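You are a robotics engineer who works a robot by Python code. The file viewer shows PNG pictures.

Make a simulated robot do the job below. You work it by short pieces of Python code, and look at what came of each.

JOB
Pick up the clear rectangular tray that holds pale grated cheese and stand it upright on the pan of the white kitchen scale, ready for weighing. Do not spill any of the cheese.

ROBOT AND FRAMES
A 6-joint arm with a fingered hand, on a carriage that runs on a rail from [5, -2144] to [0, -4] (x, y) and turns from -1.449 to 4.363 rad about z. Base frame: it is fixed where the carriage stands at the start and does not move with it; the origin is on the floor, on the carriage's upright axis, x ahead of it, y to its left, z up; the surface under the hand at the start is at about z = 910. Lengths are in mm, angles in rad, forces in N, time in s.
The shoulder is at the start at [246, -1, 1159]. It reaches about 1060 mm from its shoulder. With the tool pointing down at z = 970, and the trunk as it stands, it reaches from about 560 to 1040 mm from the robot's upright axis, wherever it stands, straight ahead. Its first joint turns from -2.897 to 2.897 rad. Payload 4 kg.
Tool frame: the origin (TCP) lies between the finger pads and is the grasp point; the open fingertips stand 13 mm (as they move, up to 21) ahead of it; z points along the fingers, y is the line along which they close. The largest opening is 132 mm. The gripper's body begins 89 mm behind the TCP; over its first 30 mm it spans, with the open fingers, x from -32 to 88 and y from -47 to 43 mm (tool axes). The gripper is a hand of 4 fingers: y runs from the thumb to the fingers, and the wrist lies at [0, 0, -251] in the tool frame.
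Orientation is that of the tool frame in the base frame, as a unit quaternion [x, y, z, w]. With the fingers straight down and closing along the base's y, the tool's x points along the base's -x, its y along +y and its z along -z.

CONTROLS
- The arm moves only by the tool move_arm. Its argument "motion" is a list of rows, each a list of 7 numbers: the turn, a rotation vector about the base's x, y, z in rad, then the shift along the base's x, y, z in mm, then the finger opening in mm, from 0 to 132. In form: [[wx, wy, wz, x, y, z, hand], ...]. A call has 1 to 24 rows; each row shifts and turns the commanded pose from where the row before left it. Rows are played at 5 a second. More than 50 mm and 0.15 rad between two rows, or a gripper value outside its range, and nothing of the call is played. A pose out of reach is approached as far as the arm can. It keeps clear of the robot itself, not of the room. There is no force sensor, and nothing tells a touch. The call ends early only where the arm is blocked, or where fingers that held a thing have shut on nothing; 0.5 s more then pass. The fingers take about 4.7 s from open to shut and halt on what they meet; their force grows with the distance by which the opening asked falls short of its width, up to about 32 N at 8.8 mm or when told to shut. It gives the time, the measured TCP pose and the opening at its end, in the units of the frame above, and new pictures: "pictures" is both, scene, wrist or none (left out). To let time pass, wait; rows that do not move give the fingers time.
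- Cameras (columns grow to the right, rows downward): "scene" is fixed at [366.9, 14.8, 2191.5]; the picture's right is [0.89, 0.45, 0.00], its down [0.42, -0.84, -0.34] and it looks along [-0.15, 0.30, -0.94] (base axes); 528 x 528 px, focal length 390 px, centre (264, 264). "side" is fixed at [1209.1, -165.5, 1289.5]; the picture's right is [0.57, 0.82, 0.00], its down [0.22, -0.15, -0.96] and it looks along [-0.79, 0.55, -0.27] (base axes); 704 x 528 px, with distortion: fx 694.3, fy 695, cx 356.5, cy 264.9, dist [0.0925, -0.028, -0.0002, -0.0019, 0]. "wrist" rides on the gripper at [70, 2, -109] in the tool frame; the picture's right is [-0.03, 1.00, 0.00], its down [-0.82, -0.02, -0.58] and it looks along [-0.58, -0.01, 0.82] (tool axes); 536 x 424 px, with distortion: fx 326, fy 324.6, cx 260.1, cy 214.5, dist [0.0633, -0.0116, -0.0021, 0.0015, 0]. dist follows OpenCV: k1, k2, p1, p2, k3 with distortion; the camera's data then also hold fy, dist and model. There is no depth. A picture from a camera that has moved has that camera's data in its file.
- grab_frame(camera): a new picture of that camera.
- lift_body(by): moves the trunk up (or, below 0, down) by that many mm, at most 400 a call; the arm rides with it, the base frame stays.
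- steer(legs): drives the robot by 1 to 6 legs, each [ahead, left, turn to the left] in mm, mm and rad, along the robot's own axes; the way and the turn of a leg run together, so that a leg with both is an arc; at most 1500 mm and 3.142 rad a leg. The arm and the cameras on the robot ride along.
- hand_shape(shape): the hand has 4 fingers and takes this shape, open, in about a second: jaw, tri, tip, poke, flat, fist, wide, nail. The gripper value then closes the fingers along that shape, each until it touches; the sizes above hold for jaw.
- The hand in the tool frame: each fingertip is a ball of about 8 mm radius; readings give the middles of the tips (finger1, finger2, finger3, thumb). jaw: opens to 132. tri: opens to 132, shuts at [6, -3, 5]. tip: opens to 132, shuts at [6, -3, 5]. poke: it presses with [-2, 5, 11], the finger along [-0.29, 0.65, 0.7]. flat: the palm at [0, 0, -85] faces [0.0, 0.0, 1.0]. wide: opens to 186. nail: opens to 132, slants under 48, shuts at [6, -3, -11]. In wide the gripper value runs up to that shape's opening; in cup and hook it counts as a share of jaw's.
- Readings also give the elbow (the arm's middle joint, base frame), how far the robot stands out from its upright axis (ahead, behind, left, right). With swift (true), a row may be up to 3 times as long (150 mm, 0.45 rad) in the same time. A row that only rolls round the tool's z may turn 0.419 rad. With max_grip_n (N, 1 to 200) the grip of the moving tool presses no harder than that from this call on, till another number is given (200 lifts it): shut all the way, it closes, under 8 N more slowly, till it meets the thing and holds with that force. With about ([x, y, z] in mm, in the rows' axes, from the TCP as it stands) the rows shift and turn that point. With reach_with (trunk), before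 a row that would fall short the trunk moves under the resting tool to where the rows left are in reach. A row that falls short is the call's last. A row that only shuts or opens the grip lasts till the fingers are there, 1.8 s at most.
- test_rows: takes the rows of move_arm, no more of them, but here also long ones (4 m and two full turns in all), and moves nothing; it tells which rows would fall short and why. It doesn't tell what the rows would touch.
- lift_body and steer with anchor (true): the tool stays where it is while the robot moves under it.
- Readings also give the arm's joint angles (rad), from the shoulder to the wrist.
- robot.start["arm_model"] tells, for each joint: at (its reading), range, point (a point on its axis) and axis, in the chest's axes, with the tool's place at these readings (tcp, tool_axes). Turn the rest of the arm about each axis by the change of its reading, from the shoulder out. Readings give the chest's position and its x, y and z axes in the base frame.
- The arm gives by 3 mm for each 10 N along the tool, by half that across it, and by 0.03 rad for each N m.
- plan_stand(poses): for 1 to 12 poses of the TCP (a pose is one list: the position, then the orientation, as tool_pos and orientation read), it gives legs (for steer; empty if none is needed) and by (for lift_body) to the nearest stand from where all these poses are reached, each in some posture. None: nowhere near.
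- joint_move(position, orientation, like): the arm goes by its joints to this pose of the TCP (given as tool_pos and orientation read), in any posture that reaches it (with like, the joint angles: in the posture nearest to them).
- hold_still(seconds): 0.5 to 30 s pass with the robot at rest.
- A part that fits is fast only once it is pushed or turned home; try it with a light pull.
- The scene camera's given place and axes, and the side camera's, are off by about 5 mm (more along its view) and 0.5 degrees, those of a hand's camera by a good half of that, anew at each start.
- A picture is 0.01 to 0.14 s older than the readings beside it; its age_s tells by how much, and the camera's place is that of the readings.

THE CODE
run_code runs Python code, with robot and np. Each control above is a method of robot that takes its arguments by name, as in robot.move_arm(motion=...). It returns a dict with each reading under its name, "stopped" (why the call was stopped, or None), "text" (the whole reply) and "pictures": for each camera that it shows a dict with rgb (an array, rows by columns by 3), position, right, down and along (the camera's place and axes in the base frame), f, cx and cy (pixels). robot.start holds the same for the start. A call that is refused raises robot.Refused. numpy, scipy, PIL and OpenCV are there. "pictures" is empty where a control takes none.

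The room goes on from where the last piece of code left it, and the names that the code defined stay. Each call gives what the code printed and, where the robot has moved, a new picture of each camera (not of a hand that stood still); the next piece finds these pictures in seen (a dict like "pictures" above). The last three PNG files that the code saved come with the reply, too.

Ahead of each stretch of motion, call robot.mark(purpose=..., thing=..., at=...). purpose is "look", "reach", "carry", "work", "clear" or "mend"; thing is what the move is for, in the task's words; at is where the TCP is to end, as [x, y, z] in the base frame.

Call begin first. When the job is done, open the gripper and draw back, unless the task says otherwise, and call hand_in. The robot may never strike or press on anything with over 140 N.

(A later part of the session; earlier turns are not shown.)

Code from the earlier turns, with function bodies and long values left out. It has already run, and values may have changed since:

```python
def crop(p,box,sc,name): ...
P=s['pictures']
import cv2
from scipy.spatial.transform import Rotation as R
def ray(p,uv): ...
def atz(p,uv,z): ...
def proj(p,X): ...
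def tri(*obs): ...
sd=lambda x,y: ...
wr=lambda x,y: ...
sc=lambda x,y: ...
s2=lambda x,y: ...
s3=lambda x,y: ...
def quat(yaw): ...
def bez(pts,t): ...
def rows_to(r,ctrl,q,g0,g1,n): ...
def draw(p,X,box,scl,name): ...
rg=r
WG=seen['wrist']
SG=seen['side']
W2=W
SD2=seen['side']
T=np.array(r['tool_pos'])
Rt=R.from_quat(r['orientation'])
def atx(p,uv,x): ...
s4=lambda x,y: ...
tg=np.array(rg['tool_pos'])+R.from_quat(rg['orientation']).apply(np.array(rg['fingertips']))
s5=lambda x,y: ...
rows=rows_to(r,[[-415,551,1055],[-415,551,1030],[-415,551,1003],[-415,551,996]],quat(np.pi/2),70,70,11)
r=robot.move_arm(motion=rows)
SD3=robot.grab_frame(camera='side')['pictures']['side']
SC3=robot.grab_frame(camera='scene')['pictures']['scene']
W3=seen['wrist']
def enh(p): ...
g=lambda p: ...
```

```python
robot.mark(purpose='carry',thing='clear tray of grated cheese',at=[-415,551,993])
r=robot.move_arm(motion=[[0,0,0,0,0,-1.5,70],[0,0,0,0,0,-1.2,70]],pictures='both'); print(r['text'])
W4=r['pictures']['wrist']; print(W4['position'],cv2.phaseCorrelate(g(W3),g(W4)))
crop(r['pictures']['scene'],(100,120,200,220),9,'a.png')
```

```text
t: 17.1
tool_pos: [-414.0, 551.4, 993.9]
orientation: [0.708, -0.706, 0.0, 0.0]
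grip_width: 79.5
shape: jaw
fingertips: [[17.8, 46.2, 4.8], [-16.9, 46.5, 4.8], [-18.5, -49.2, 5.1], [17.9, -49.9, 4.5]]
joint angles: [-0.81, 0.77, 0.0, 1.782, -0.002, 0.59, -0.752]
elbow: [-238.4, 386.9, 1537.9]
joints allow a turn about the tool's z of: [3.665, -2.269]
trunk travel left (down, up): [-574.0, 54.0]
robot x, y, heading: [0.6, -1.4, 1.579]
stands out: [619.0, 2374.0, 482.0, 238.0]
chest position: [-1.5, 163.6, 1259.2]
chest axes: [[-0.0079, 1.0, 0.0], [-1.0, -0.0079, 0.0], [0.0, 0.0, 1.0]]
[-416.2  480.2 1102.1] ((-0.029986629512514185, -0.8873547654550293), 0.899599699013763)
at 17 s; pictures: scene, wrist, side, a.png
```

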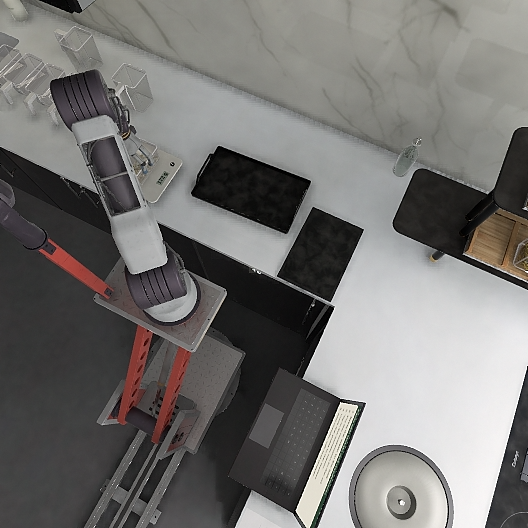

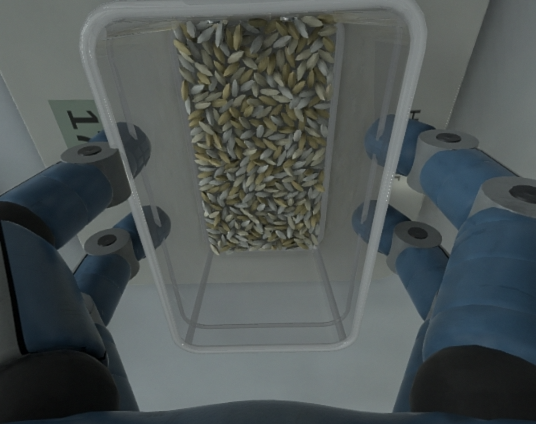

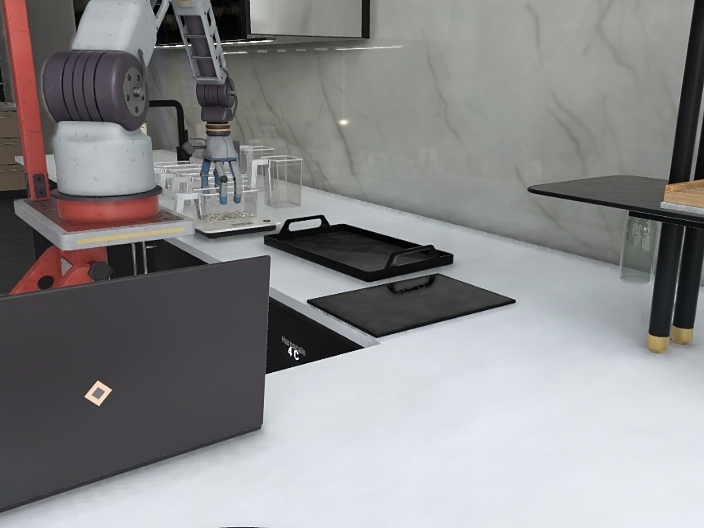

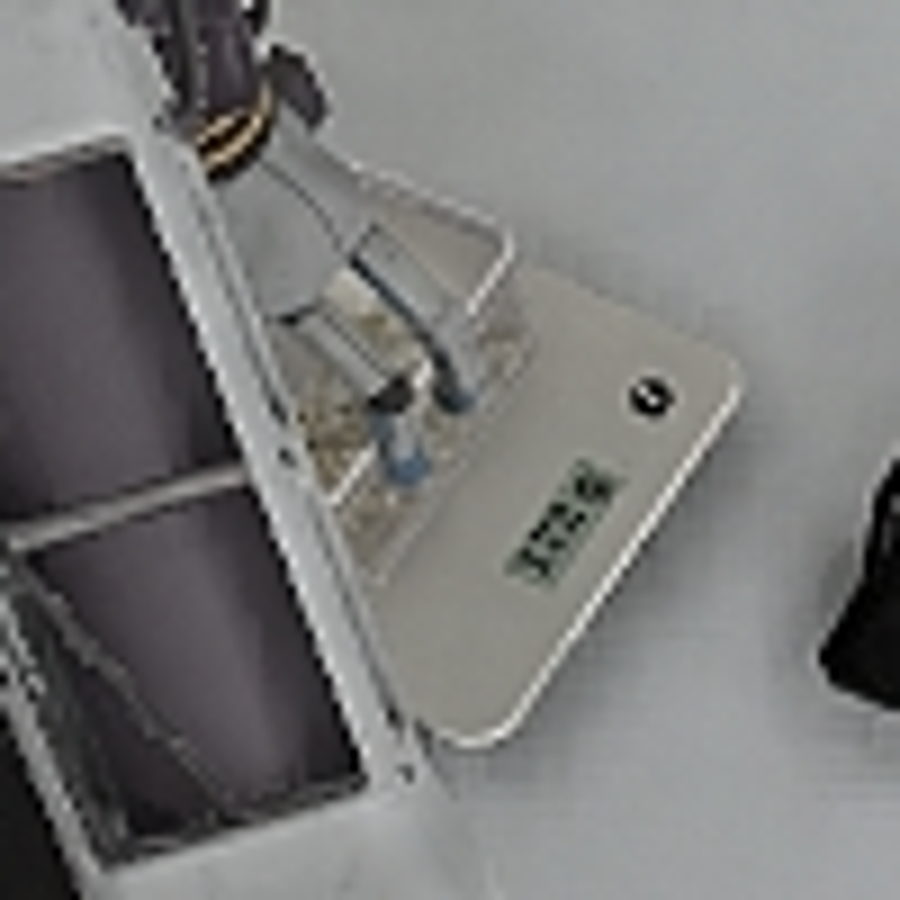

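```python
robot.mark(purpose='clear',thing='clear tray of grated cheese',at=[-414,551,1124])
rows=[[0,0,0,0,0,0,118]]+[[0,0,0,0,0,dz,118] for dz in (5,15,26,32,28,18,6)]
r=robot.move_arm(motion=rows,pictures='both'); print(r['text'])
crop(enh(r['pictures']['wrist']),(0,0,536,424),2,'a.png')
crop(robot.grab_frame(camera='side')['pictures']['side'],(160,130,300,250),8,'b.png')
a=r['pictures']['scene']['rgb']; d=np.abs(a.astype(int)-P['scene']['rgb'].astype(int))
crop(np.clip(d*3,0,255).astype(np.uint8),(0,0,528,528),2,'c.png')
```

```text
t: 20.5
tool_pos: [-414.2, 550.6, 1122.6]
orientation: [0.707, -0.707, 0.0, 0.0]
grip_width: 117.9
shape: jaw
fingertips: [[17.4, 67.6, 5.5], [-18.0, 66.7, 4.8], [-18.3, -66.7, 4.8], [17.9, -66.6, 5.0]]
joint angles: [-0.81, 0.562, 0.0, 1.745, -0.002, 0.834, -0.754]
elbow: [-189.4, 339.9, 1597.6]
joints allow a turn about the tool's z of: [3.665, -2.269]
trunk travel left (down, up): [-574.0, 54.0]
robot x, y, heading: [0.6, -1.4, 1.579]
stands out: [618.0, 2374.0, 489.0, 238.0]
chest position: [-1.5, 163.7, 1259.1]
chest axes: [[-0.008, 1.0, 0.0], [-1.0, -0.008, 0.0], [0.0, 0.0, 1.0]]
at 21 s; pictures: scene, wrist, side, a.png, b.png, c.png
```

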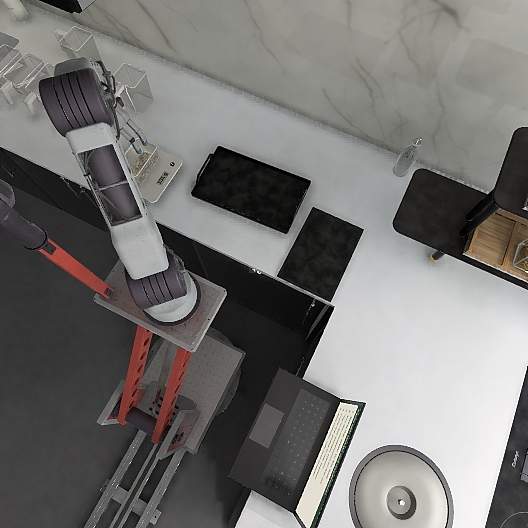

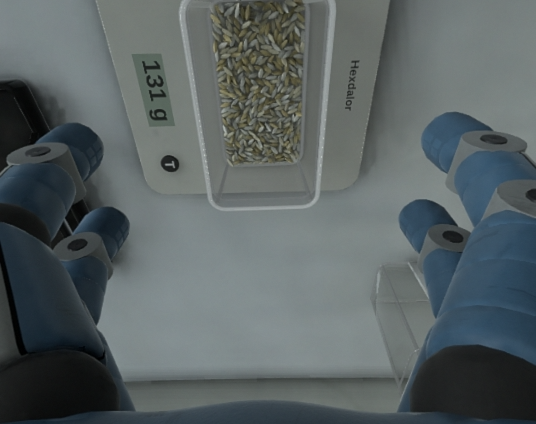

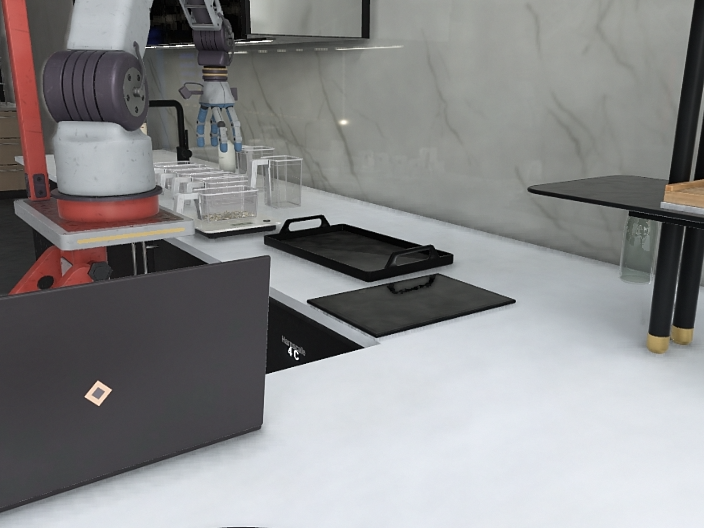

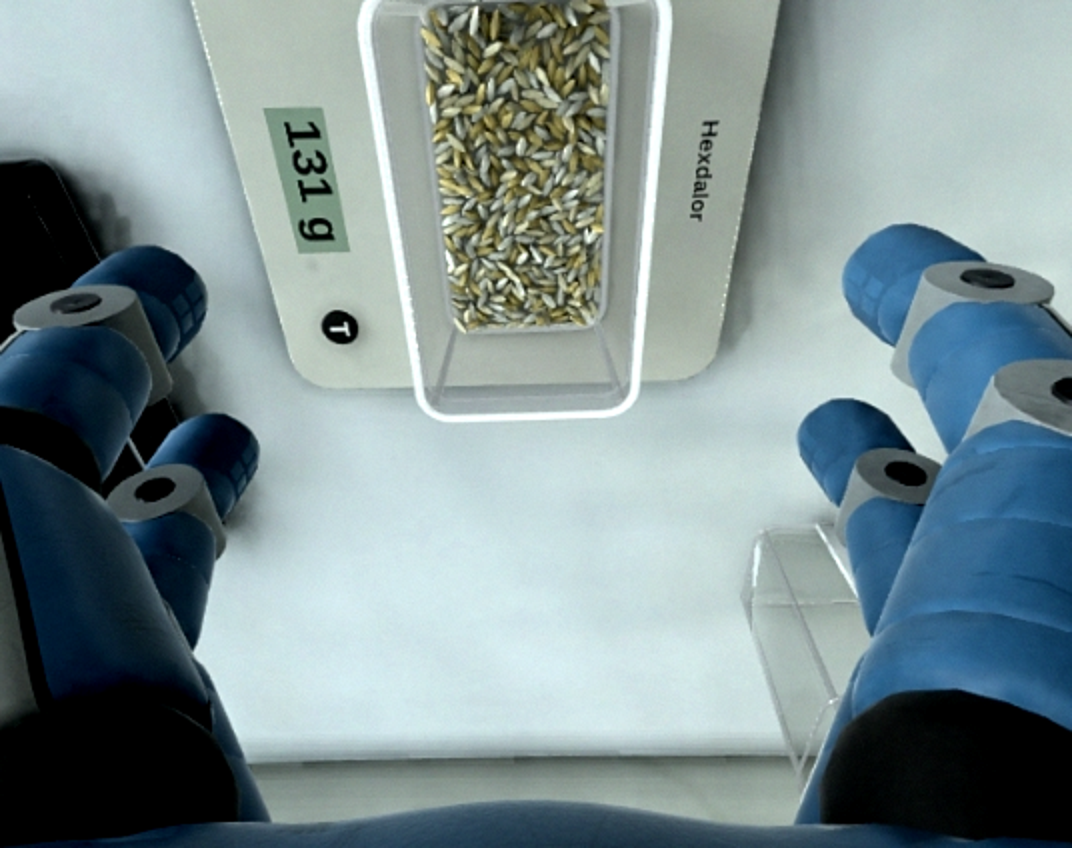

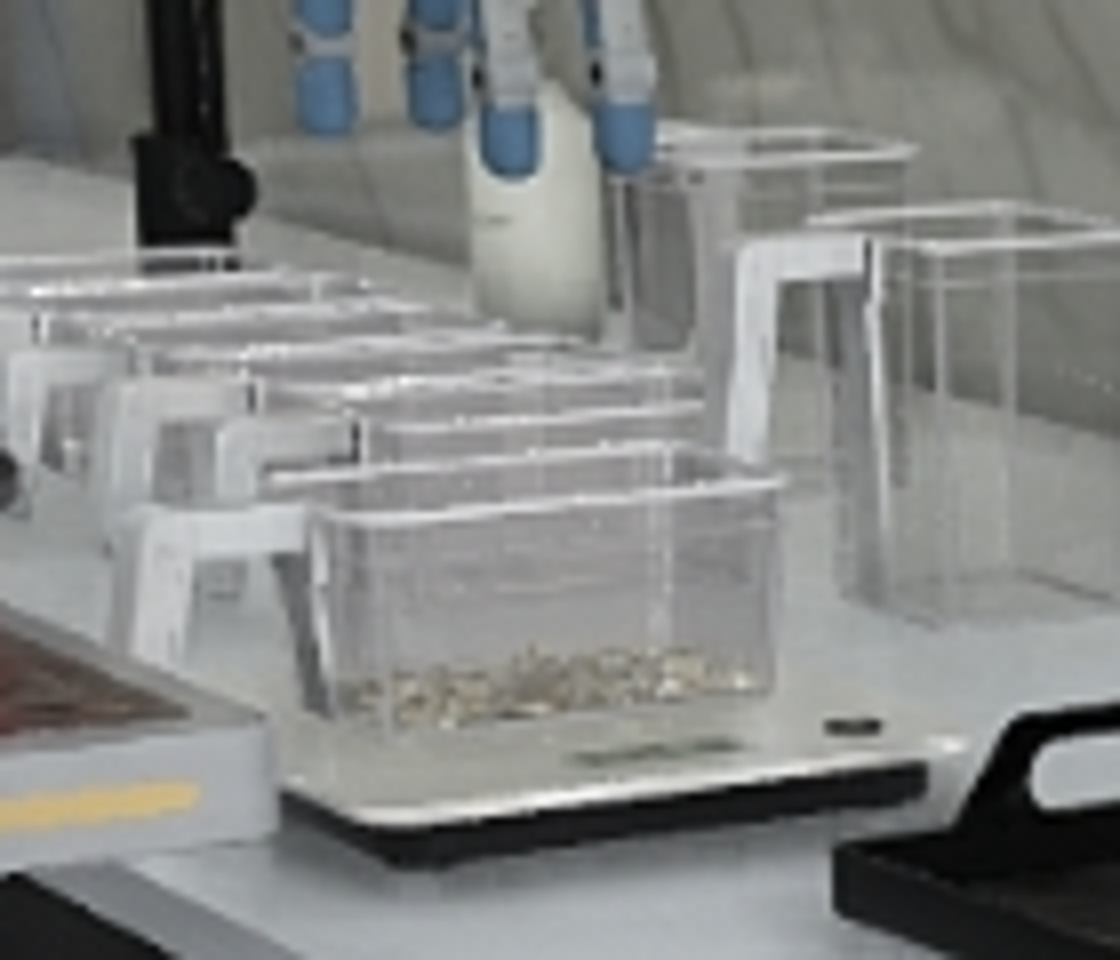

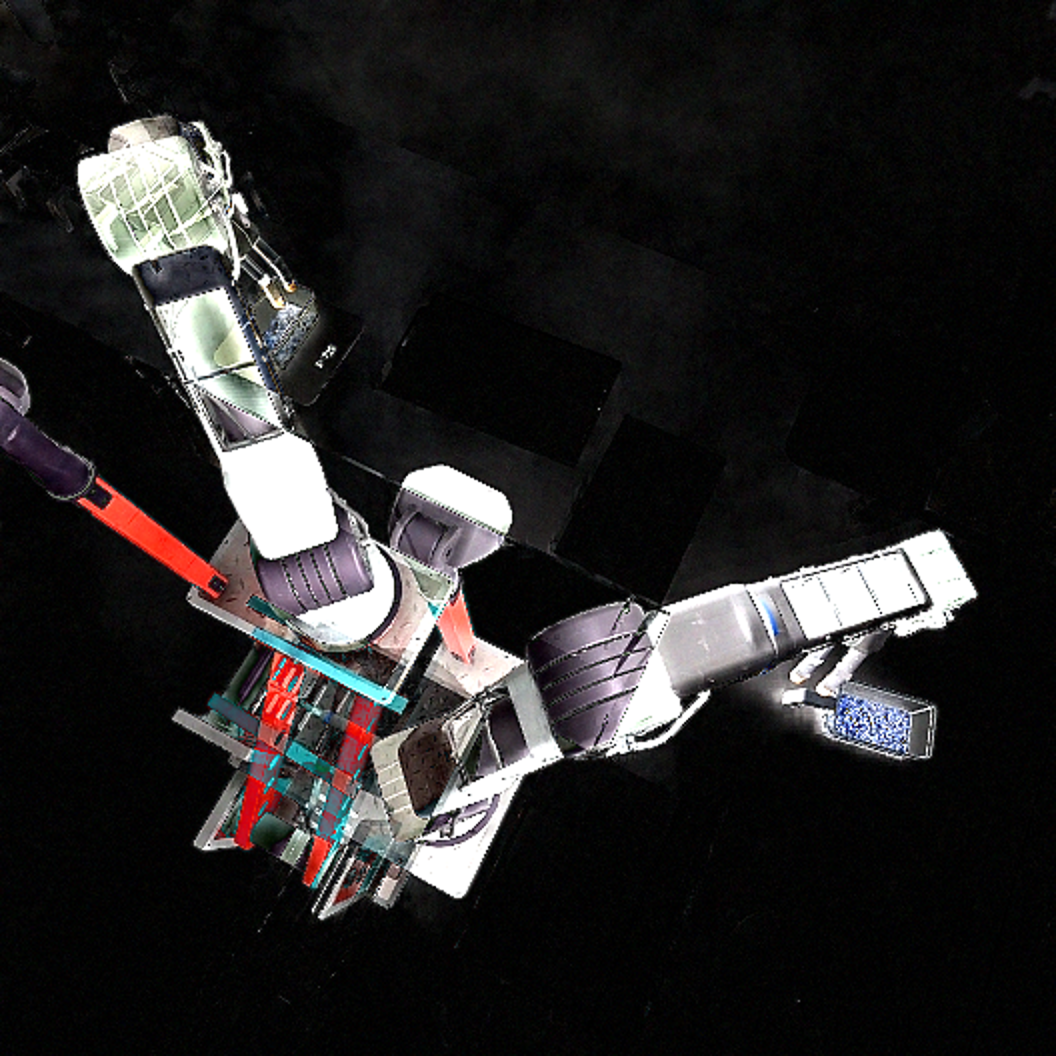

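Request:
hand_in()

```text
Handed in.
```

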